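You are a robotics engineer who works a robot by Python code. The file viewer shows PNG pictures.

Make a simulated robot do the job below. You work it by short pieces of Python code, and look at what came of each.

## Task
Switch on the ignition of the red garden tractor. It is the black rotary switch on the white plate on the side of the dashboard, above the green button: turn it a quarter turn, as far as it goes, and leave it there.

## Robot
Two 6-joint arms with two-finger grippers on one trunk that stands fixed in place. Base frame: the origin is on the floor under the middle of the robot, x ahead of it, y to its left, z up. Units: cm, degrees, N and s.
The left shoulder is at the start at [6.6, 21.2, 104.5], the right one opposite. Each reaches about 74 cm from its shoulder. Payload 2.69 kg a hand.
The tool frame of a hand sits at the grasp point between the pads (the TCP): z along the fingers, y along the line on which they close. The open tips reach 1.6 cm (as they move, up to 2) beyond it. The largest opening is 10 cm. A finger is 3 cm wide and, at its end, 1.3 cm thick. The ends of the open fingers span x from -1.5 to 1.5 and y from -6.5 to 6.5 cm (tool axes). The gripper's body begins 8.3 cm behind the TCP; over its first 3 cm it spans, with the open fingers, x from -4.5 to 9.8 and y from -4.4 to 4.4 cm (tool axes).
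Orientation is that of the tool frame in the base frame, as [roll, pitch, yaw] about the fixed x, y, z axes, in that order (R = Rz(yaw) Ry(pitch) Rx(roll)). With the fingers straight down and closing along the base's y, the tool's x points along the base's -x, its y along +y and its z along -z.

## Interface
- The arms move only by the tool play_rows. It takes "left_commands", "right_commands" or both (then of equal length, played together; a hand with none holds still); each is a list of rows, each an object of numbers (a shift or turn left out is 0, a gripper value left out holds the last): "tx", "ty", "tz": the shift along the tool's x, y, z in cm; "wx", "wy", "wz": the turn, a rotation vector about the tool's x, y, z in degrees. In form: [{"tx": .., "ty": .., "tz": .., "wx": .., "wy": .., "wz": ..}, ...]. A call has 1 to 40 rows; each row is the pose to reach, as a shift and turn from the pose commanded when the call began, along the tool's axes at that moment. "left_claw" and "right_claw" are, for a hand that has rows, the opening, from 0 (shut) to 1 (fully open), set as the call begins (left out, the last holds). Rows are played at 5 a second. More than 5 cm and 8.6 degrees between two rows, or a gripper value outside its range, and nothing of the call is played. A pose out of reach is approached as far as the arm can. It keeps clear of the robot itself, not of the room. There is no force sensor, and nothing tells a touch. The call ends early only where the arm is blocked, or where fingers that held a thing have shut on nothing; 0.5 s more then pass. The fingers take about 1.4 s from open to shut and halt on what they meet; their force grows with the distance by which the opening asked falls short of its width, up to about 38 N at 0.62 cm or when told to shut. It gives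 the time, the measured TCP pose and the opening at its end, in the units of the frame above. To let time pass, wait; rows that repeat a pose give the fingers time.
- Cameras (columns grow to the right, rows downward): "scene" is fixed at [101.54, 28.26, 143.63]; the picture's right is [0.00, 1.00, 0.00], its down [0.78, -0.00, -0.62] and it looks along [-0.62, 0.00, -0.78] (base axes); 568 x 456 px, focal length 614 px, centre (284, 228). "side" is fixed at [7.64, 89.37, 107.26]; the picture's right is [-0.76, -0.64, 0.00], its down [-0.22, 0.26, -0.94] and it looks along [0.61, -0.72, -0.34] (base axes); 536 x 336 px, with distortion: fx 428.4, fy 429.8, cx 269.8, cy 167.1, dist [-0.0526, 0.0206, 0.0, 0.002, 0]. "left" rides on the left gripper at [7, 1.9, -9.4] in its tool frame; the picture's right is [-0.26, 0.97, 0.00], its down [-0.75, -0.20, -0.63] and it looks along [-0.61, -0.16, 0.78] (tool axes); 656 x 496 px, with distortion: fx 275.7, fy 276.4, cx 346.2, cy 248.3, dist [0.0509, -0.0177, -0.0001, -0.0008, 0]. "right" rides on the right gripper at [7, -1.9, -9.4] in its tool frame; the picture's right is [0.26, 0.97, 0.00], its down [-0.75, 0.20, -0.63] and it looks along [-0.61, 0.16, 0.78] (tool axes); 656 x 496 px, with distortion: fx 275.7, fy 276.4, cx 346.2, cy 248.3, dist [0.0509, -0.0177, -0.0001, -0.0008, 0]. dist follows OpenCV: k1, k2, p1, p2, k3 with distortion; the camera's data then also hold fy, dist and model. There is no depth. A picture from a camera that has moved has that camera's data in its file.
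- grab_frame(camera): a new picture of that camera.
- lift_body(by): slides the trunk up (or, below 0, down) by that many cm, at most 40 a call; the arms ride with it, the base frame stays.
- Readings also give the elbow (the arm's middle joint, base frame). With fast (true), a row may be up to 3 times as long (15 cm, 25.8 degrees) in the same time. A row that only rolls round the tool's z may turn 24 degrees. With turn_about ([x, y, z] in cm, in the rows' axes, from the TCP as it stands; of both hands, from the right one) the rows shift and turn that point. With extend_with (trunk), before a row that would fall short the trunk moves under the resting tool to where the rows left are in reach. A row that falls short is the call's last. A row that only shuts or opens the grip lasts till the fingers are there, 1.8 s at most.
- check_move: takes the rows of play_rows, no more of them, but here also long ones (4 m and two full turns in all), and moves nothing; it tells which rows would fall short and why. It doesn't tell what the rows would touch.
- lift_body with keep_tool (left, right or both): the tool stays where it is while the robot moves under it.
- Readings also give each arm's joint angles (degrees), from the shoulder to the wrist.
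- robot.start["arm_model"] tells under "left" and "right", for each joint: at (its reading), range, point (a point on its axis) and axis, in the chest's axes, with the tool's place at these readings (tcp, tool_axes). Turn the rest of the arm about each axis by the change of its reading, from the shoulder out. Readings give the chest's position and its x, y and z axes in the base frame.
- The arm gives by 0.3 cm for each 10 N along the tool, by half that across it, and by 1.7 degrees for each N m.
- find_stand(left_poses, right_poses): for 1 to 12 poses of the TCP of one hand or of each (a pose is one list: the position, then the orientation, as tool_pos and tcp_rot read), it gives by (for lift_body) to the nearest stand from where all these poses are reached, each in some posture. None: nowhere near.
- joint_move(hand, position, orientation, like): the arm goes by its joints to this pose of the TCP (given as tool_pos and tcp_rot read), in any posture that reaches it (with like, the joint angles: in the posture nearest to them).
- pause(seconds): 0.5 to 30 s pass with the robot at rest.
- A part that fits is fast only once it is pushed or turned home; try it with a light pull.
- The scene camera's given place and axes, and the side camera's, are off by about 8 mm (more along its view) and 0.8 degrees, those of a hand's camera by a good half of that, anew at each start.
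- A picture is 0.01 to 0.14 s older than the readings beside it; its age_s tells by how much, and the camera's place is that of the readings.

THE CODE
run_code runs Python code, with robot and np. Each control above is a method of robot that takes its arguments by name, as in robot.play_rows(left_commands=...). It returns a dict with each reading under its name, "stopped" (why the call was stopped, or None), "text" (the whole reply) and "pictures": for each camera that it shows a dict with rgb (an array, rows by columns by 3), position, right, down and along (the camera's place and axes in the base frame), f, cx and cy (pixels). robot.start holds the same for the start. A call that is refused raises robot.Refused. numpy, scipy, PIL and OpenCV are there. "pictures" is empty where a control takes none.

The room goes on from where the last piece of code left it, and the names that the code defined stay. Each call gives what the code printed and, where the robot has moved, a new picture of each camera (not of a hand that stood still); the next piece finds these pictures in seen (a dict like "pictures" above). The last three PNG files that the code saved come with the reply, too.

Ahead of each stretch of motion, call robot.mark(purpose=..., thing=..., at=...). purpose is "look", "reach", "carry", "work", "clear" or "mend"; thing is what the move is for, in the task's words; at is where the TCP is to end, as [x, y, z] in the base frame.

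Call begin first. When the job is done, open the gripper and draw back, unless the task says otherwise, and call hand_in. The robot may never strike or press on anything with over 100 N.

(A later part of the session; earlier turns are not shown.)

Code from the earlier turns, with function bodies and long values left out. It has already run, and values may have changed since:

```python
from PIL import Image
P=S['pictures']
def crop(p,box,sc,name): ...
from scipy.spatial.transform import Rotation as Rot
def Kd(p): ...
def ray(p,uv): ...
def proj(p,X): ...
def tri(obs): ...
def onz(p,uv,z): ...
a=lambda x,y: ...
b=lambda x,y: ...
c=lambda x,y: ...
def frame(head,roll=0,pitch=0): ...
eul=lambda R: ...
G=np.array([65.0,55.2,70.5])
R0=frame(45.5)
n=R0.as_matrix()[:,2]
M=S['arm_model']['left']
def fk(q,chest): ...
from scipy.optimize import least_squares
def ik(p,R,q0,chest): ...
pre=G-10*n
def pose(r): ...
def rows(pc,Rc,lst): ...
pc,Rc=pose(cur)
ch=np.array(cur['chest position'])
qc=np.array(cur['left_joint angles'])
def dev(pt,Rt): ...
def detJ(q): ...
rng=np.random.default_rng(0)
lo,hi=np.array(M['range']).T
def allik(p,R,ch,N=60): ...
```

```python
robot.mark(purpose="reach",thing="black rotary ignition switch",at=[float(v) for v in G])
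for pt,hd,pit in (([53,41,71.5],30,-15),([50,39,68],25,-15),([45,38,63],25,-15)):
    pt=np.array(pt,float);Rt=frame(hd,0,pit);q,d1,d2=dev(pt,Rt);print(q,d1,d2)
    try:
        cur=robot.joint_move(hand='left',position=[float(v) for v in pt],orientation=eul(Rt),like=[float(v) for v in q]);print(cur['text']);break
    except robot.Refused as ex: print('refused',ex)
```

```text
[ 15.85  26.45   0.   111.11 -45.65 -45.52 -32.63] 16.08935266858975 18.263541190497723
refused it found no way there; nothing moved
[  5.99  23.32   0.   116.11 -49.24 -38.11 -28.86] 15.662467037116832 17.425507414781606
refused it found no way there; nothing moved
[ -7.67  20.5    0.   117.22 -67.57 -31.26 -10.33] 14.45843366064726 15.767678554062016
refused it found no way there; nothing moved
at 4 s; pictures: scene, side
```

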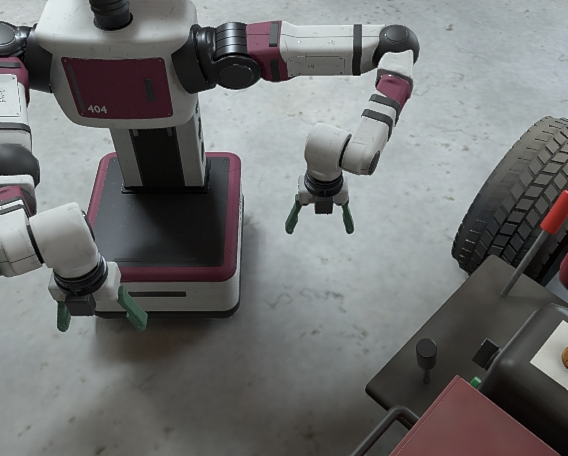

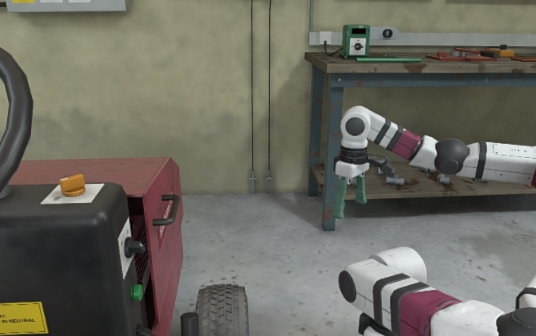

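```python
idx=[0,1,3,4,5,6]
def Jac(q):
    p,R,_=fk(q,ch);J=[]
    for i in idx:
        qq=np.array(q,float);qq[i]+=.01;p2,R2,_=fk(qq,ch);J.append(np.r_[(p2-p)/30,(R2*R.inv()).as_rotvec()]/np.radians(.01))
    return np.array(J).T
qe=dev(pre,R0)[0]
def qpath(c,s):
    q=qc+(qe-qc)*s;q[idx]+=c[:6]*np.sin(np.pi*s)+c[6:]*np.sin(2*np.pi*s);return q
from scipy.optimize import brentq
def sing(c):
    s0=brentq(lambda s:np.linalg.det(Jac(qpath(c,s))),0.02,1,xtol=1e-7)
    nv=np.linalg.svd(Jac(qpath(c,s0)))[2][-1];nv*=np.sign(nv[3])
    dq=(qpath(c,s0+.01)-qpath(c,s0-.01))[idx]/.02
    return s0,nv,dq
print(sing(np.zeros(12)))
ss=np.linspace(0,1,13)
def cost(c):
    Q=np.array([qpath(c,s) for s in ss]);L=[fk(q,ch) for q in Q]
    Pp=np.array([l[0] for l in L]);W=np.array([np.degrees((L[i][1].inv()*L[i+1][1]).as_rotvec()) for i in range(len(L)-1)])
    s0,nv,dq=sing(c)
    return np.r_[np.diff(Q,axis=0).ravel()*.6,np.diff(Pp,axis=0).ravel()*3,W.ravel()*.6,nv@dq*1.0]
res=least_squares(cost,np.zeros(12),diff_step=None,x_scale=10,max_nfev=15,jac=lambda c:np.array([(cost(c+.05*e_)-cost(c-.05*e_))/.1 for e_ in np.eye(12)]).T);cc=res.x
print(cc,sing(cc))
for s in ss:
    q=qpath(cc,s);p,R,pts=fk(q,ch);print(q,p,R.as_matrix()[:,2],round(detJ(q),2))
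N=36
jp=[fk(qpath(cc,s),ch)[:2] for s in np.linspace(0,1,N+1)[1:]]
print(max(float(np.degrees((jp[i][1].inv()*jp[i+1][1]).magnitude())) for i in range(len(jp)-1)))
print(robot.check_move(left_commands=rows(pc,Rc,jp+[(G,R0),(G,frame(45.5,95))])))
```

```text
(0.6058874645801211, array([ 0.01, -0.15,  0.09,  0.62, -0.02, -0.77]), array([  44.03,  -65.54,  -26.94,   53.28, -139.96,  116.31]))
[-22.61   4.23  -5.37   5.43   2.99   6.95   0.87   8.39  -4.72  -1.77
  -1.44   7.89] (0.6357312977064987, array([ 0.01, -0.13,  0.11,  0.63, -0.05, -0.76]), array([  69.82, -105.71,   -0.47,   53.54, -137.9 ,   74.71]))
[ -12.3   95.8    0.   119.7  -90.5   76.8 -153.3] [27.25 37.04 51.04] [-0. -0. -1.] -0.11
[ -14.05   95.63    0.    113.71  -85.54   65.19 -137.87] [31.23 36.78 51.15] [ 0.14 -0.13 -0.98] -0.11
[ -15.52   94.26    0.    108.44  -80.44   53.72 -123.61] [35.37 37.04 51.82] [ 0.31 -0.22 -0.92] -0.12
[ -16.41   90.8     0.    104.45  -75.11   42.48 -111.42] [39.29 37.43 52.95] [ 0.49 -0.29 -0.82] -0.13
[ -16.45   84.89    0.    101.98  -69.57   31.49 -101.68] [42.76 37.82 54.5 ] [ 0.67 -0.33 -0.66] -0.15
[-15.36  76.78   0.   100.93 -63.94  20.65 -94.18] [45.69 38.42 56.47] [ 0.83 -0.32 -0.45] -0.15
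[-12.89  67.26   0.   100.86 -58.43   9.8  -88.19] [48.08 39.48 58.72] [ 0.94 -0.24 -0.23] -0.13
[ -8.89  57.46   0.   101.16 -53.29  -1.24 -82.68] [50.04 41.08 60.96] [ 0.99 -0.1  -0.03] -0.06
[ -3.28  48.5    0.   101.17 -48.74 -12.68 -76.57] [51.77 43.01 62.91] [0.99 0.09 0.1 ] 0.04
[  3.87  41.24   0.   100.41 -44.93 -24.62 -69.03] [53.49 44.92 64.6 ] [0.94 0.29 0.16] 0.18
[ 12.34  36.03   0.    98.65 -41.85 -37.1  -59.73] [55.25 46.55 66.31] [0.87 0.46 0.15] 0.33
[ 21.77  32.62   0.    95.98 -39.37 -50.01 -48.82] [56.83 47.7  68.3 ] [0.79 0.61 0.1 ] 0.49
[ 31.73  30.26   0.    92.76 -37.22 -63.16 -36.99] [57.99 48.07 70.5 ] [0.7  0.71 0.  ] 0.64
8.618951811545392
{'stopped': None, 'text': 'left hand would fall short: row 23 (row 23: joint 5, 6 at its end (1 is at the shoulder); short by 0.9 cm and 211.0 degrees; another posture of the arm reaches the last pose; with extend_with the robot looks for a place from which the rows are in reach)', 'left hand would fall short': 'row 23 (row 23: joint 5, 6 at its end (1 is at the shoulder); short by 0.9 cm and 211.0 degrees; another posture of the arm reaches the last pose; with extend_with the robot looks for a place from which the rows are in reach)', 'pictures': {}}
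at 4 s; pictures: scene, side
```

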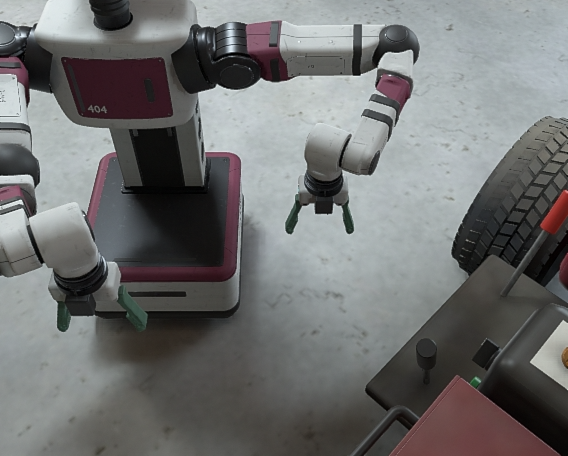

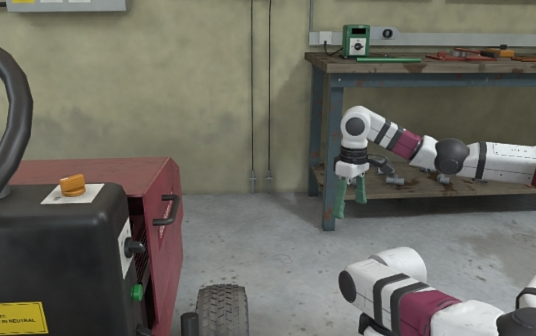

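```python
lever=np.array([57.1,51.4,58.1])
qm=np.array([-5.,68,0,106,-58,12,-88])
def show(qa,qb,n=8):
    L=[fk(qa+(qb-qa)*s,ch) for s in np.linspace(0,1,n+1)]
    for s,(p,R,pts) in zip(np.linspace(0,1,n+1),L):
        tips=[p+R.apply([0,y,1.6]) for y in(-4.5,4.5)]
        print(p,R.as_matrix()[:,2],'dev',round(np.linalg.norm(p-(L[0][0]+(L[-1][0]-L[0][0])*s)),1),'lever',round(min(np.linalg.norm(t-lever) for t in tips),1),'det',round(detJ(qa+(qb-qa)*s),2))
show(qc,qm);print();show(qm,qe)
N=17
jp=[fk(qc+(qm-qc)*s,ch)[:2] for s in np.linspace(0,1,N+1)[1:]]
print(max(float(np.degrees((jp[i][1].inv()*jp[i+1][1]).magnitude())) for i in range(len(jp)-1)))
print(robot.check_move(left_commands=rows(pc,Rc,jp))['text'])
```

```text
[27.25 37.04 51.04] [-0. -0. -1.] dev 0.0 lever 32.6 det -0.11
[30.2  34.08 51.29] [ 0.12 -0.17 -0.98] dev 3.0 lever 31.9 det -0.12
[33.31 31.6  52.34] [ 0.25 -0.32 -0.91] dev 5.2 lever 31.3 det -0.14
[36.46 29.78 54.07] [ 0.38 -0.44 -0.81] dev 6.6 lever 30.5 det -0.16
[39.57 28.78 56.29] [ 0.52 -0.52 -0.68] dev 7.0 lever 29.0 det -0.17
[42.51 28.68 58.8 ] [ 0.64 -0.55 -0.53] dev 6.6 lever 26.7 det -0.17
[45.19 29.51 61.35] [ 0.75 -0.54 -0.38] dev 5.3 lever 24.1 det -0.17
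[47.53 31.25 63.7 ] [ 0.84 -0.49 -0.23] dev 3.1 lever 21.4 det -0.15
[49.45 33.78 65.59] [ 0.92 -0.39 -0.1 ] dev 0.0 lever 18.4 det -0.13

[49.45 33.78 65.59] [ 0.92 -0.39 -0.1 ] dev 0.0 lever 18.4 det -0.13
[51.76 36.25 69.38] [ 0.96 -0.26  0.08] dev 3.5 lever 17.6 det -0.08
[53.35 39.09 72.42] [ 0.97 -0.1   0.23] dev 6.1 lever 17.3 det -0.01
[54.4  42.02 74.47] [0.94 0.08 0.32] dev 7.8 lever 16.9 det 0.07
[55.13 44.74 75.45] [0.9  0.25 0.36] dev 8.4 lever 16.1 det 0.17
[55.75 46.94 75.36] [0.85 0.41 0.33] dev 8.0 lever 14.8 det 0.29
[56.39 48.36 74.35] [0.79 0.55 0.26] dev 6.4 lever 12.8 det 0.41
[57.14 48.78 72.64] [0.74 0.65 0.15] dev 3.7 lever 10.5 det 0.53
[57.99 48.07 70.5 ] [0.7  0.71 0.  ] dev 0.0 lever 8.4 det 0.64
8.616437250357075
every row is in reach
at 4 s; pictures: scene, side
```

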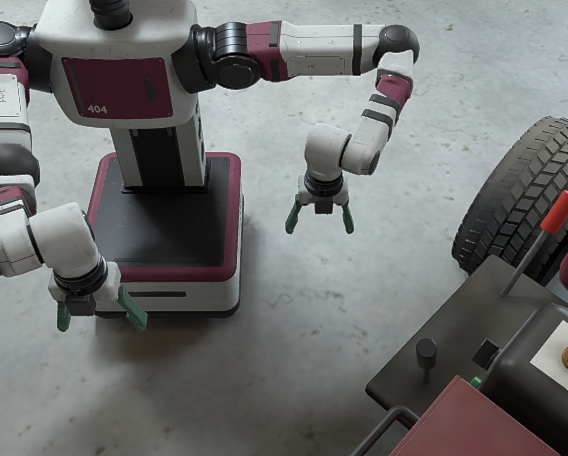

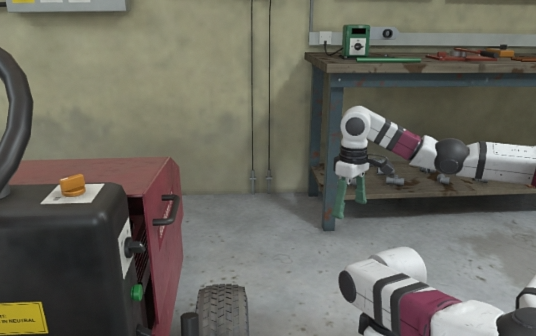

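```python
qm=np.array([-9.,68,0,102,-58,11,-88]);off=qm-qpath(cc,.5)
N=20
jp=[fk(qpath(cc,s*.5)+off*s,ch)[:2] for s in np.linspace(0,1,N+1)[1:]]
al=[(pc,Rc)]+jp
mx=max(float(np.degrees((al[i][1].inv()*al[i+1][1]).magnitude())) for i in range(N));print(mx)
show(qm,qe)
ck=robot.check_move(left_commands=rows(pc,Rc,jp))['text'];print(ck)
if mx<8.6 and ck.startswith('every'):
    robot.mark(purpose="reach",thing="black rotary ignition switch",at=[float(v) for v in G])
    cur=robot.play_rows(left_commands=rows(pc,Rc,jp),left_claw=0.45);print(cur['text']);mid=cur
    if not cur['stopped']:
        try:
            cur=robot.joint_move(hand='left',position=[float(v) for v in pre],orientation=eul(R0),like=[float(v) for v in qe]);print(cur['text'])
        except robot.Refused as ex: print('refused',ex)
```

```text
7.700246591888522
[49.23 37.63 61.79] [ 0.94 -0.3  -0.18] dev 0.0 lever 13.1 det -0.13
[51.66 39.65 65.74] [ 0.98 -0.17  0.01] dev 3.2 lever 12.5 det -0.08
[53.3  41.97 69.05] [ 0.99 -0.03  0.16] dev 5.7 lever 12.9 det -0.0
[54.36 44.35 71.48] [0.96 0.13 0.26] dev 7.2 lever 13.4 det 0.08
[55.08 46.51 72.92] [0.91 0.29 0.3 ] dev 7.8 lever 13.4 det 0.19
[55.67 48.18 73.38] [0.85 0.44 0.29] dev 7.4 lever 12.8 det 0.3
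[56.31 49.12 72.99] [0.79 0.57 0.23] dev 6.0 lever 11.5 det 0.42
[57.08 49.13 71.94] [0.74 0.66 0.13] dev 3.5 lever 9.8 det 0.54
[57.99 48.07 70.5 ] [0.7  0.71 0.  ] dev 0.0 lever 8.4 det 0.64
every row is in reach
t: 8.5
left_tool_pos: [49.26, 37.77, 61.63]
left_tcp_rot: [-109.4, -56.7, -91.2]
left_opening: 4.51
left_joint angles: [-8.6, 67.9, 0.0, 101.5, -59.3, 11.5, -86.7]
left_elbow: [6.78, 47.9, 63.46]
right_tool_pos: [54.4, 2.39, 62.13]
right_tcp_rot: [179.9, 0.1, -180.0]
right_opening: 10.01
right_joint angles: [87.1, -0.6, 0.0, 34.4, -162.8, 115.1, -154.0]
right_elbow: [36.42, -11.74, 75.1]
left joints allow a turn about the tool's z of: [80.0, -260.0]
trunk travel left (down, up): [-30.3, 63.7]
chest position: [0.08, 0.04, 74.42]
chest axes: [[1.0, 0.0, -0.0001], [0.0, 1.0, -0.0002], [0.0001, 0.0002, 1.0]]
t: 13.4
left_tool_pos: [58.13, 47.89, 70.47]
left_tcp_rot: [89.8, 0.0, 135.8]
left_opening: 4.51
left_joint angles: [31.2, 51.1, 0.0, 105.5, 163.9, 75.5, 140.7]
left_elbow: [22.71, 42.29, 61.34]
right_tool_pos: [54.41, 2.39, 62.12]
right_tcp_rot: [179.9, 0.1, -180.0]
right_opening: 10.01
right_joint angles: [87.1, -0.6, 0.0, 34.4, -162.8, 115.1, -154.0]
right_elbow: [36.42, -11.74, 75.1]
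trunk travel left (down, up): [-30.3, 63.7]
chest position: [0.08, 0.04, 74.42]
chest axes: [[1.0, 0.0, -0.0002], [0.0, 1.0, -0.0002], [0.0002, 0.0002, 1.0]]
at 13 s; pictures: scene, left, side
```

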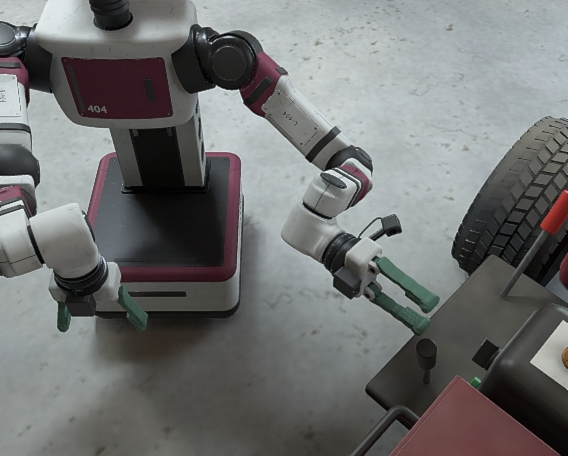

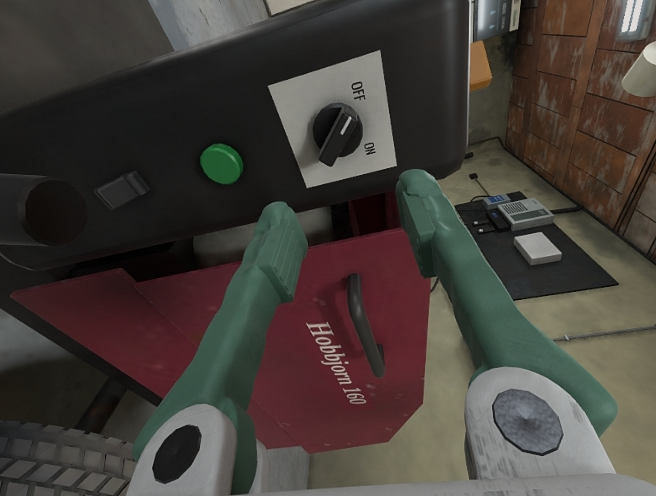

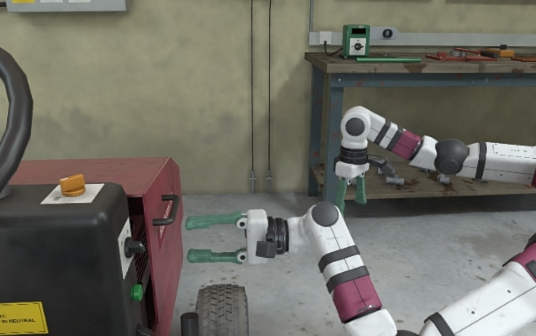

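```python
V1=dict(seen)
fr=[robot.grab_frame(camera='left')['pictures']['left'] for _ in range(3)]
L1=dict(fr[-1]);L1['rgb']=np.mean([f['rgb'] for f in fr],0).astype(np.uint8)
print({k:v for k,v in L1.items() if k!='rgb'})
def crop(p,box,sc,name,g=1):
    im=Image.fromarray((255*(p['rgb']/255.)**g).astype(np.uint8)).crop(box)
    im=im.resize((im.width*sc,im.height*sc),Image.BICUBIC); im.save(name)
crop(L1,(260,40,410,200),7,'a.png',.6)
print(mid['pictures'].keys())
if 'left' in mid['pictures']: crop(mid['pictures']['left'],(0,0,656,496),2,'b.png',.7)
crop(V1['side'],(100,195,280,305),6,'c.png',.7)
```

```text
{'position': array([46.48, 46.05, 72.42]), 'right': array([ 0.18, -0.18,  0.97]), 'down': array([ 0.1 , -0.97, -0.2 ]), 'along': array([ 0.98,  0.13, -0.16]), 'f': 275.7, 'cx': 346.2, 'cy': 248.3, 'fy': 276.4, 'dist': array([ 0.05, -0.02, -0.  , -0.  ,  0.  ]), 'model': 'radial', 'age_s': 0.027}
dict_keys([])
at 13 s; pictures: a.png, c.png
```

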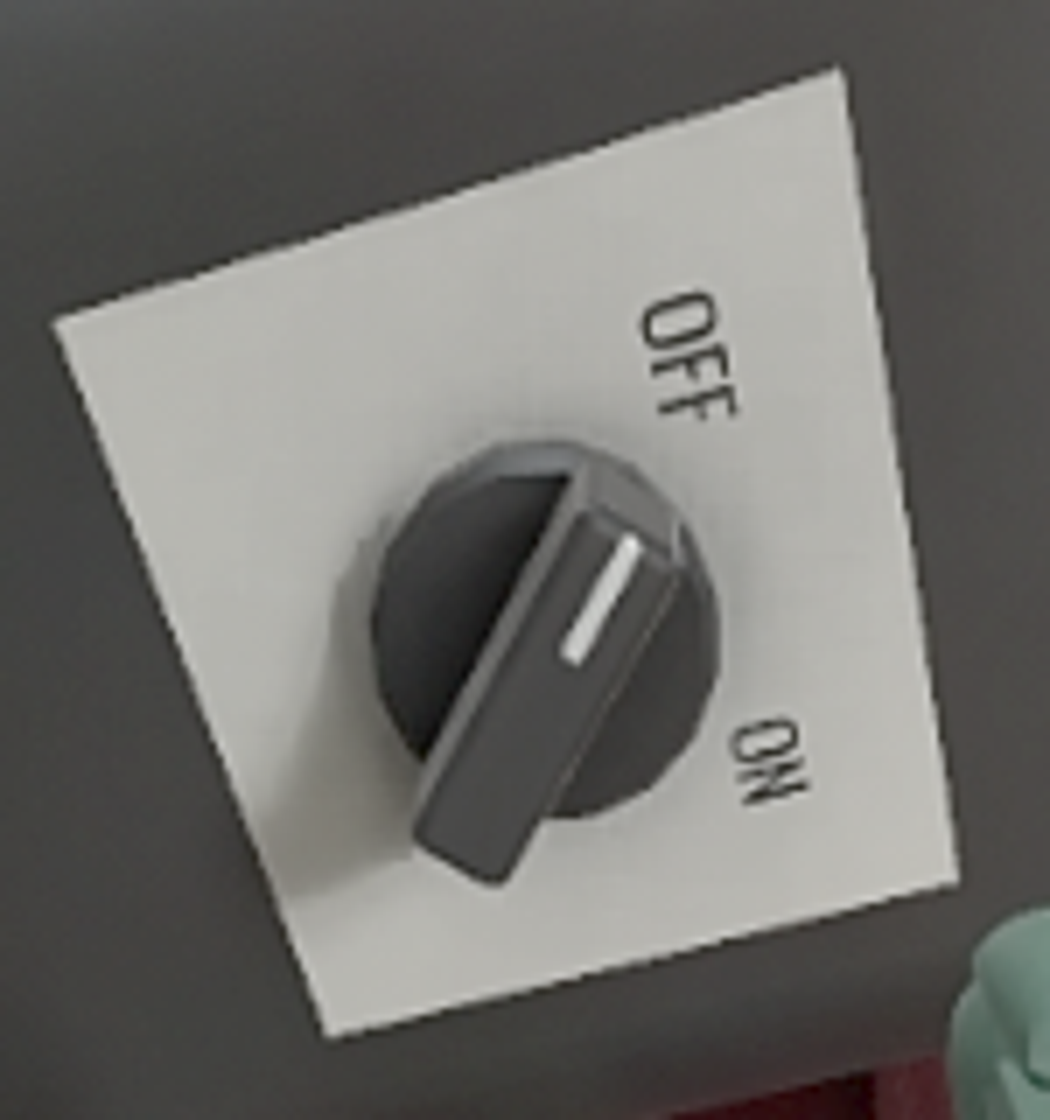

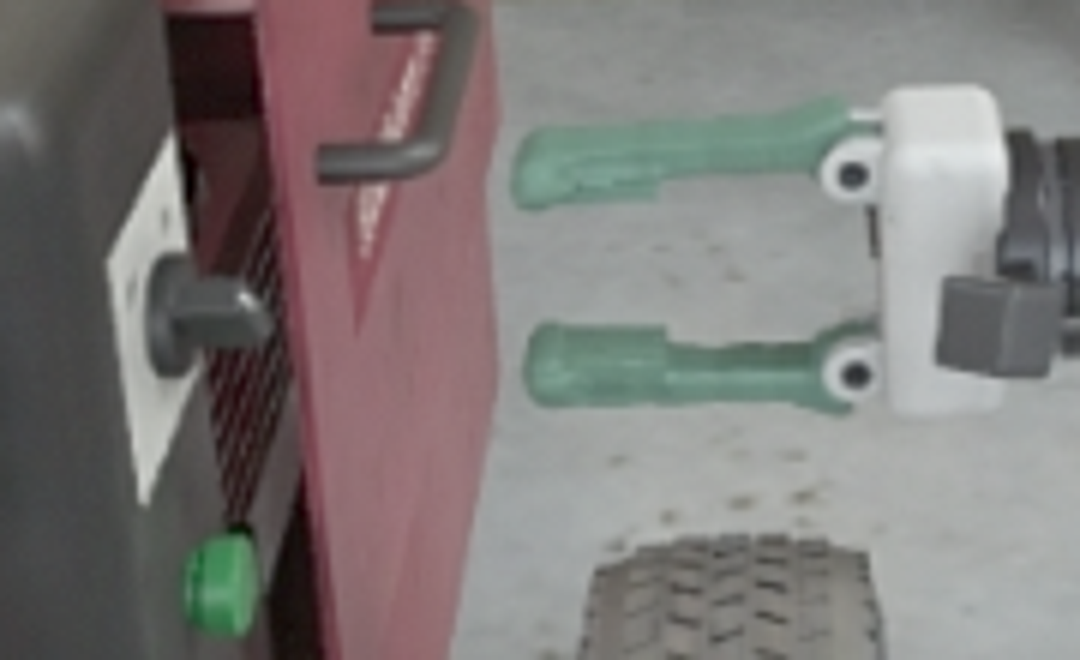

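```python
l=lambda x,y:(260+x/7-.5,40+y/7-.5)
s6=lambda x,y:(100+x/6-.5,195+y/6-.5)
p1,R1=pose(cur)
for nm,ll,aa in (('TL',(840,68),(266,408)),('TR',(960,882),(342,258)),('BR',(328,1039),(379,528)),('BL',(52,322),(307,698))):
    print(nm,tri([(L1,l(*ll)),a(*aa)]))
print('green',tri([(L1,(219,163.5)),a(420,788)]),tri([(L1,(219,163.5)),c(540,445)]))
import PIL.ImageDraw as D
def over(p,box,sc,name,pts,g=.7):
    crop(p,box,sc,name,g);im=Image.open(name);d=D.Draw(im)
    for u,v in proj(p,np.array(pts)):
        x=(u+.5-box[0])*sc;y=(v+.5-box[1])*sc;d.ellipse([x-3,y-3,x+3,y+3],fill='red')
    im.save(name)
tp=[p1+R1.apply(v) for v in ([0,0,0],[0,2.9,2],[0,-2.9,2],[1.5,2.25,0],[-1.5,2.25,0],[1.5,-2.25,0],[-1.5,-2.25,0],[0,0,-8.3],[7,1.9,-9.4])]
over(V1['side'],(100,195,280,305),6,'c.png',tp)
over(V1['scene'],(330,200,520,390),6,'b.png',tp)
over(L1,(220,140,480,330),4,'a.png',tp[:7])
```

```text
TL (array([63.14, 60.2 , 74.35]), [0.21, 0.21])
TR (array([68.66, 54.76, 74.27]), [0.15, 0.15])
BR (array([68.55, 54.74, 66.59]), [0.22, 0.22])
BL (array([63.12, 60.16, 66.69]), [0.29, 0.29])
green (array([64.71, 56.64, 61.48]), [0.33, 0.33]) (array([64.64, 56.85, 61.38]), [0.25, 0.25])
at 13 s; pictures: c.png, b.png, a.png
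```

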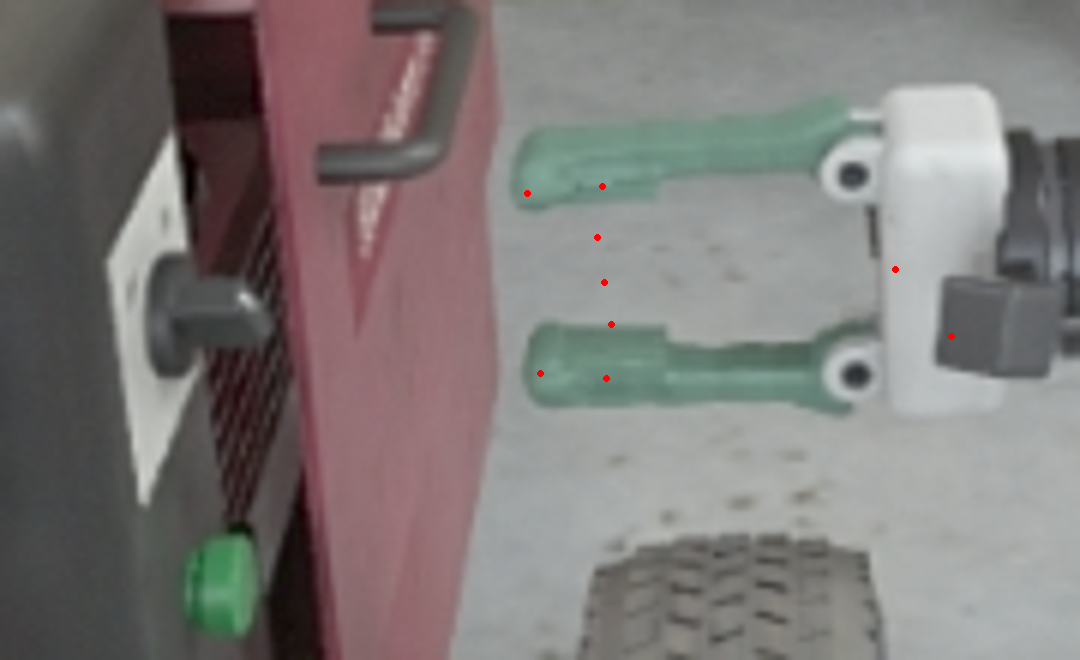

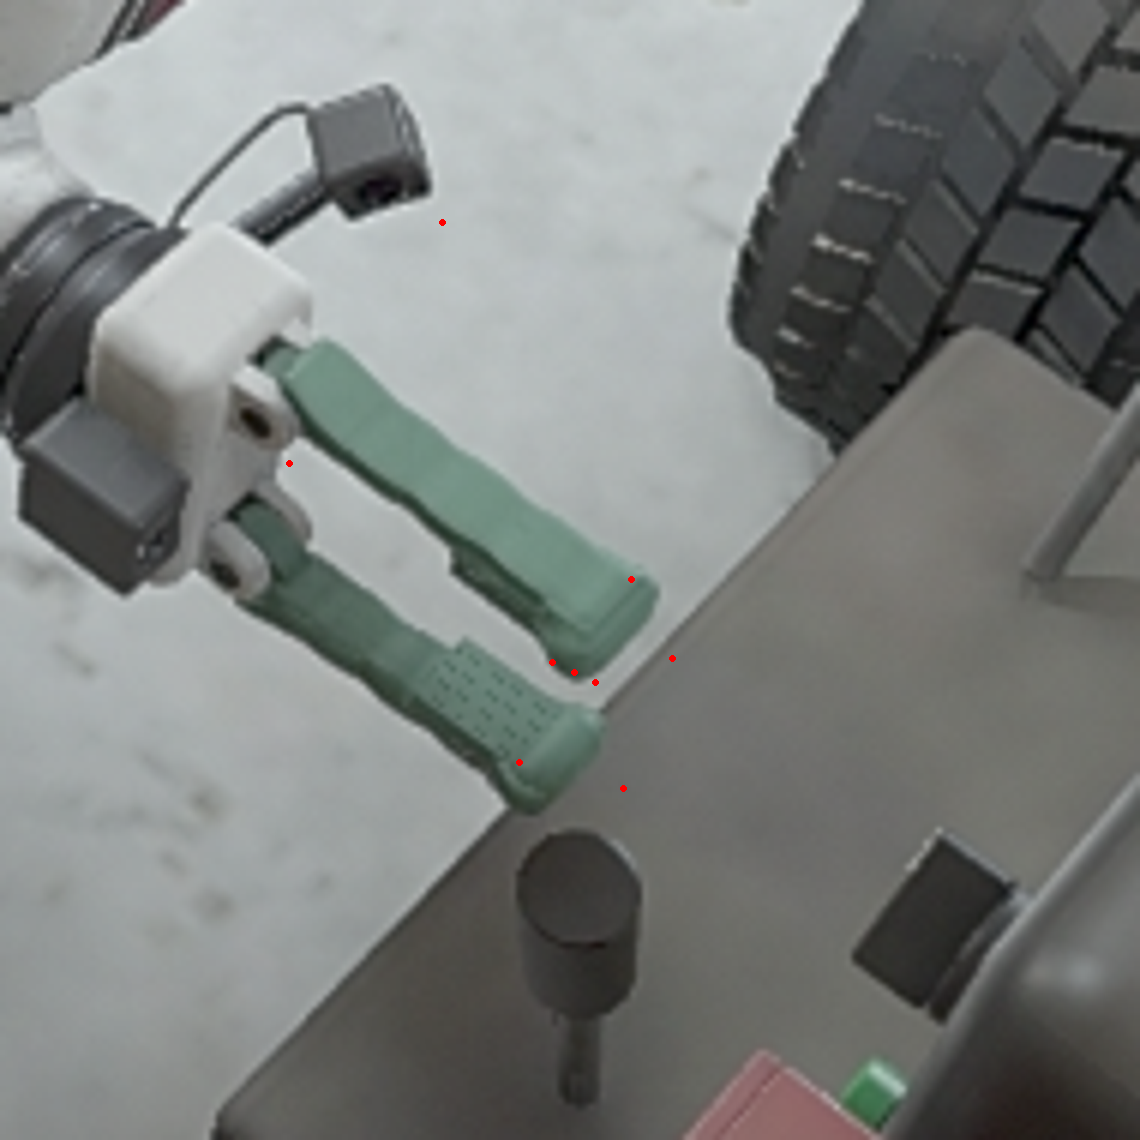

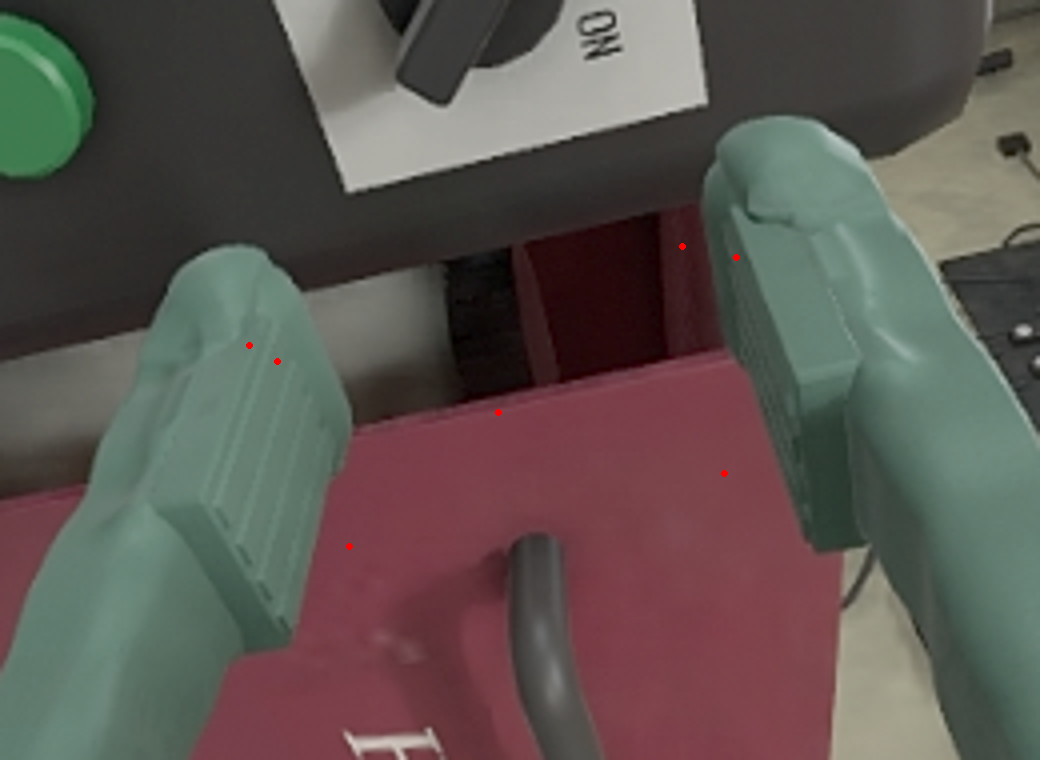

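```python
l4=lambda x,y:(220+x/4-.5,140+y/4-.5)
c6=lambda x,y:(330+x/6-.5,200+y/6-.5)
def adj(p,d):
    A=np.array([p['right'],p['down'],p['along']]).T
    B=A@Rot.from_rotvec(np.radians(d[3:])).as_matrix()
    o=dict(p);o['position']=p['position']+A@d[:3];o['right'],o['down'],o['along']=B.T;return o
names=dict(pw=1.1,py=2.15,pz=-1.9,vx=1.8,vy=2.8,vz=-7.3,cx=65.9,cy=57.4,cz=70.5,hd=45.3,h=3.85,wl=1.7,wt=.5,wh=2.8,wa=45,gx=64.7,gy=56.7,gz=61.5,hx=70.4,hy=49.8,hz=76.4,lx=57.1,ly=51.4,lz=58.1)
extra=[]
def resid(x,verbose=False):
    dl,ds,dc,dr=x[:24].reshape(4,6);v=dict(zip(names,x[24:]))
    Lc,Sc,Cc,Rr=adj(L1,dl),adj(P['side'],ds),adj(P['scene'],dc),adj(P['right'],dr)
    T=lambda *u:p1+R1.apply(u)
    C=np.array([v['cx'],v['cy'],v['cz']]);F=frame(v['hd']);Wf=frame(v['hd'],v['wa']);h=v['h']
    PL=lambda *u:C+F.apply(u);W=lambda i,j:C+Wf.apply([i*v['wl'],j*v['wt'],-v['wh']])
    pad=lambda i,j:T(i*v['pw'],j*v['py'],v['pz']);piv=lambda i,j:T(i*v['vx'],j*v['vy'],v['vz'])
    g=[v['gx'],v['gy'],v['gz']];hc=[v['hx'],v['hy'],v['hz']];lv=[v['lx'],v['ly'],v['lz']]
    O=[(Lc,pad(1,-1),l4(205,508),1),(Lc,pad(-1,-1),l4(291,635),1),(Lc,pad(1,1),l4(802,385),1),(Lc,pad(-1,1),l4(815,552),1),
       (Lc,piv(1,-1),(176,453.5),1),(Lc,piv(1,1),(527.5,421.5),1),
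       (Sc,piv(1,1),s6(853,174),.4),(Sc,piv(1,-1),s6(857,374),.4),(Sc,pad(1,1),s6(659,198),.7),(Sc,pad(-1,-1),s6(667,327),.7),
       (Cc,piv(-1,1),c6(255,420),.5),(Cc,piv(-1,-1),c6(225,570),.5),(Cc,pad(1,-1),c6(467,638),.7),(Cc,pad(-1,1),c6(450,573),.7),
       (Lc,PL(h,h,0),l(840,68),.4),(Lc,PL(-h,h,0),l(960,882),.4),(Lc,PL(-h,-h,0),l(328,1039),.4),(Lc,PL(h,-h,0),l(52,322),.4),
       (Sc,PL(h,h,0),a(266,408)[1],.6),(Sc,PL(-h,h,0),a(342,258)[1],.8),(Sc,PL(-h,-h,0),a(379,528)[1],.8),(Sc,PL(h,-h,0),a(307,698)[1],.8),(Rr,PL(-h,-h,0),c(518,645)[1],.6),
       (Lc,W(1,-1),l(584,505),.7),(Lc,W(1,1),l(682,565),.7),(Lc,W(-1,-1),l(410,842),.7),(Lc,W(-1,1),l(503,892),.7),
       (Cc,W(1,1),b(520,350)[1],.7),(Cc,W(-1,1),b(432,480)[1],.7),
       (Lc,g,(219,164),1),(Sc,g,a(420,788)[1],1),(Rr,g,c(540,445)[1],1),
       (Sc,hc,a(442,105)[1],1),(Cc,hc,b(362,587)[1],1),(Rr,hc,c(598,950)[1],1.5),
       (Sc,lv,a(768,950)[1],.7),(Cc,lv,b(158,405)[1],.7),(Rr,lv,c(545,125)[1],.7),(Lc,lv,(55,212),1.5)]
    r=[(proj(cm,np.array(X))[0]-uv)/s for cm,X,uv,s in O]
    for cm,fn,uv,s in extra: r.append((proj(adj(cm,dl),fn(PL,W,h))[0]-uv)/s)
    if verbose: print(np.array(r).T)
    return np.r_[np.ravel(r),dl/[.3,.3,.4,.35,.35,.35],dr/[.3,.3,.4,.35,.35,.35],ds/[.6,.6,.9,.6,.6,.6],dc/[.6,.6,.9,.6,.6,.6]]
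fit=least_squares(resid,np.r_[np.zeros(24),list(names.values())],loss='soft_l1');x=fit.x
sd=np.sqrt(np.diag(np.linalg.inv(fit.jac.T@fit.jac)))
resid(x,True);print(x[:24].reshape(4,6))
for k,v_,s_ in zip(names,x[24:],sd[24:]): print(k,round(v_,2),round(s_,2))
```

```text
[[ 0.5  -0.63 -1.02  0.72  0.14 -0.09  0.26 -0.03 -0.36  0.06  0.32 -0.23
  -0.66  0.13  0.17  0.04  0.44  0.08  0.33  0.17 -0.52  0.05 -0.01 -0.22
  -0.22 -0.01 -0.41  0.41 -0.38  0.01 -0.3   0.48 -0.41 -0.08 -0.33  0.23
   0.46 -0.3  -0.05]
 [-0.8   2.02  0.11 -0.74  0.41 -0.22 -0.11  0.38 -0.25 -0.55  0.08  0.51
  -0.1  -0.72  0.07 -0.02  0.06 -0.3   0.55 -0.06 -0.46  0.18 -0.12 -0.24
   0.23  0.12  0.17  0.94 -0.37  0.33  0.26 -0.    0.02 -0.31  0.02 -0.19
  -0.14 -0.02 -0.02]]
[[-0.2   0.07  0.43 -0.12  0.   -0.22]
 [ 0.27  0.26 -0.46 -0.05 -0.05 -0.38]
 [ 0.24  0.04  0.07 -0.26  0.61 -0.02]
 [-0.15 -0.12  0.32  0.13 -0.37 -0.15]]
pw 0.97 0.03
py 2.62 0.04
pz -1.87 0.33
vx 1.19 0.07
vy 3.25 0.05
vz -7.36 0.33
cx 65.9 0.26
cy 57.36 0.27
cz 70.0 0.05
hd 45.09 0.56
h 3.81 0.03
wl 1.74 0.03
wt 0.51 0.02
wh 2.65 0.11
wa 44.62 0.76
gx 64.89 0.3
gy 56.55 0.29
gz 60.91 0.14
hx 70.71 0.29
hy 50.21 0.27
hz 75.84 0.16
lx 57.23 0.25
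ly 51.86 0.26
lz 57.28 0.14
at 13 s; pictures: none, as the robot has not moved
```

```python
dl,ds,dc,dr=x[:24].reshape(4,6);v=dict(zip(names,x[24:]))
C=np.array([v['cx'],v['cy'],v['cz']]);hd=45.3;F=frame(hd);n=F.as_matrix()[:,2]
Sc=adj(V1['side'],ds);Cc=adj(V1['scene'],dc)
def onplane(cm,uv,o0,R,ax,val):
    o,d=ray(cm,uv);o=R.inv().apply(o-o0);d=R.inv().apply(d);return o+d*(val-o[ax])/d[ax]
print('tips',onplane(Sc,s6(513,175),p1,R1,0,0),onplane(Sc,s6(527,365),p1,R1,0,0))
print('boss top',onplane(Sc,a(358,402)[1],C,F,0,-.7),onplane(Sc,a(358,543)[1],C,F,0,.7),onplane(Sc,a(333,475)[1],C,F,0,1.8))
print('wing top',onplane(Sc,a(455,490)[1],C,F,0,1.5))
e1=onz(Cc,b(362,587)[1],75.84);e2=onz(Cc,b(965,1050)[1],75.84);print('hood edge',np.degrees(np.arctan2(*(e2-e1)[1::-1])))
G=C-3.1*n;print(G)
# last commanded pose
pcmd,Rcmd=p1,R1
qn=np.array(cur['left_joint angles']);ch=np.array(cur['chest position'])
print(ik(p1,R1,qn,ch)[0])
path=[(p1+(G-p1)*s,frame(hd,45*s)) for s in np.linspace(0,1,8)[1:]]+[(G,frame(hd,r_)) for r_ in np.linspace(45,140,8)[1:]]+[(G-d*n,frame(hd,135)) for d in (3,6,9,12)]
for p,R in path[::2]: print(ik(p,R,qn,ch)[0])
print(robot.check_move(left_commands=rows(p1,R1,path))['text'])
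```

```text
tips [0.   2.95 2.21] [ 0.   -3.21  2.18]
boss top [-0.7   1.48 -0.79] [ 0.7  -1.57 -0.75] [ 1.8   0.94 -0.68]
wing top [ 1.5   0.26 -3.39]
hood edge 45.738851048310444
[63.72 55.16 70.  ]
[ 31.32  50.9   -0.   105.67 163.8   75.83 140.53]
[ 32.01  51.77  -0.   102.19 165.05  72.72 134.62]
[ 34.03  52.19  -0.    94.73 165.48  66.84 122.21]
[ 36.6   52.25   0.    86.63 165.53  60.67 109.44]
[ 39.83  52.03   0.    77.64 165.14  54.08  96.41]
[ 39.83  52.03   0.    77.64 165.14  54.07  69.27]
[ 39.83  52.03  -0.    77.64 165.14  54.07  42.13]
[ 39.82  52.03  -0.    77.64 165.14  54.07  14.99]
[ 35.49  52.84   0.    88.24 165.91  61.5    7.06]
[ 29.14  53.56   0.   106.35 165.94  75.     7.63]
left hand would fall short: row 15, 16, 17 (row 15: joint 4 at its end (1 is at the shoulder); short by 1.0 cm and 2.0 degrees; the last pose is in reach with the trunk moved by 5.0 cm; with extend_with the robot looks for a place from which the rows are in reach)
at 13 s; pictures: scene, side
```

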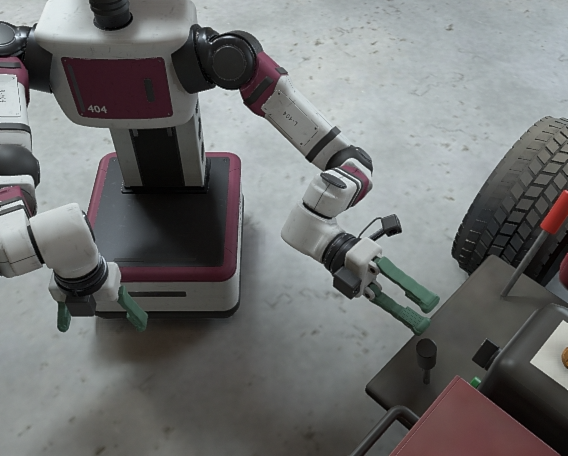

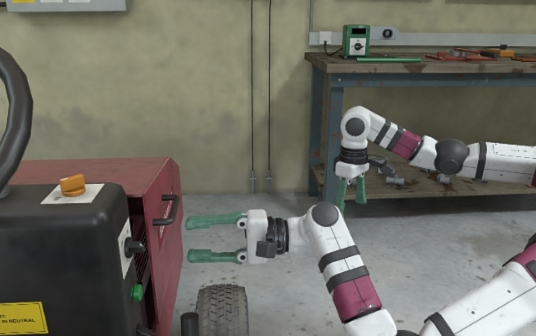

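```python
G=C-3.2*n
robot.mark(purpose="reach",thing="black rotary ignition switch",at=[float(v_) for v_ in G])
cur=robot.lift_body(by=5,keep_tool='left');print(cur['text'])
p2,R2=pose(cur);Rg=frame(hd,45)
sm=[.1,.26,.44,.62,.78,.9,.97,1]
app=[(p2+(G-p2)*s,R2*Rot.from_rotvec((R2.inv()*Rg).as_rotvec()*min(1,(i+1)/6))) for i,s in enumerate(sm)]
rest=[(G,frame(hd,r_)) for r_ in np.linspace(45,140,8)[1:]]+[(G-d*n,frame(hd,135)) for d in (3,6,9,12)]
ck=robot.check_move(left_commands=rows(p2,R2,app+rest))['text'];print(ck)
if ck.startswith('every') and not cur['stopped']:
    cur=robot.play_rows(left_commands=rows(p2,R2,app),left_claw=0.3);print(cur['text'])
    V2={k:robot.grab_frame(camera=k)['pictures'][k] for k in('left','side','scene')}
    crop(V2['left'],(220,80,480,340),4,'a.png',.6);crop(V2['side'],(100,205,200,295),10,'c.png',.7);crop(V2['scene'],(430,290,530,400),9,'b.png',.7)
```

```text
t: 14.9
left_tool_pos: [58.01, 48.0, 70.42]
left_tcp_rot: [89.8, -0.1, 135.8]
left_opening: 4.51
left_joint angles: [26.1, 46.1, 0.0, 103.8, 157.4, 70.3, 144.0]
left_elbow: [21.53, 40.86, 63.27]
right_tool_pos: [54.42, 2.42, 67.05]
right_tcp_rot: [179.9, 0.1, -180.0]
right_opening: 10.01
right_joint angles: [87.3, -0.6, 0.0, 34.1, -162.7, 115.1, -154.1]
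right_elbow: [36.18, -12.01, 79.92]
trunk travel left (down, up): [-35.3, 58.7]
chest position: [0.05, 0.04, 79.32]
chest axes: [[1.0, 0.0, -0.0001], [0.0, 1.0, -0.0003], [0.0001, 0.0003, 1.0]]
every row is in reach
t: 16.8
left_tool_pos: [63.58, 55.18, 70.04]
left_tcp_rot: [90.1, -44.8, 135.2]
left_opening: 3.06
left_joint angles: [36.2, 48.3, 0.0, 75.4, 158.7, 50.0, 102.0]
left_elbow: [25.15, 40.5, 66.7]
right_tool_pos: [54.43, 2.4, 67.04]
right_tcp_rot: [179.9, 0.1, -180.0]
right_opening: 10.01
right_joint angles: [87.3, -0.6, 0.0, 34.2, -162.7, 115.1, -154.1]
right_elbow: [36.18, -12.01, 79.92]
left joints allow a turn about the tool's z of: [270.0, -70.0]
trunk travel left (down, up): [-35.3, 58.7]
chest position: [0.06, 0.04, 79.33]
chest axes: [[1.0, 0.0, -0.0002], [0.0, 1.0, -0.0003], [0.0002, 0.0003, 1.0]]
at 17 s; pictures: scene, right, left, side, a.png, c.png, b.png
```

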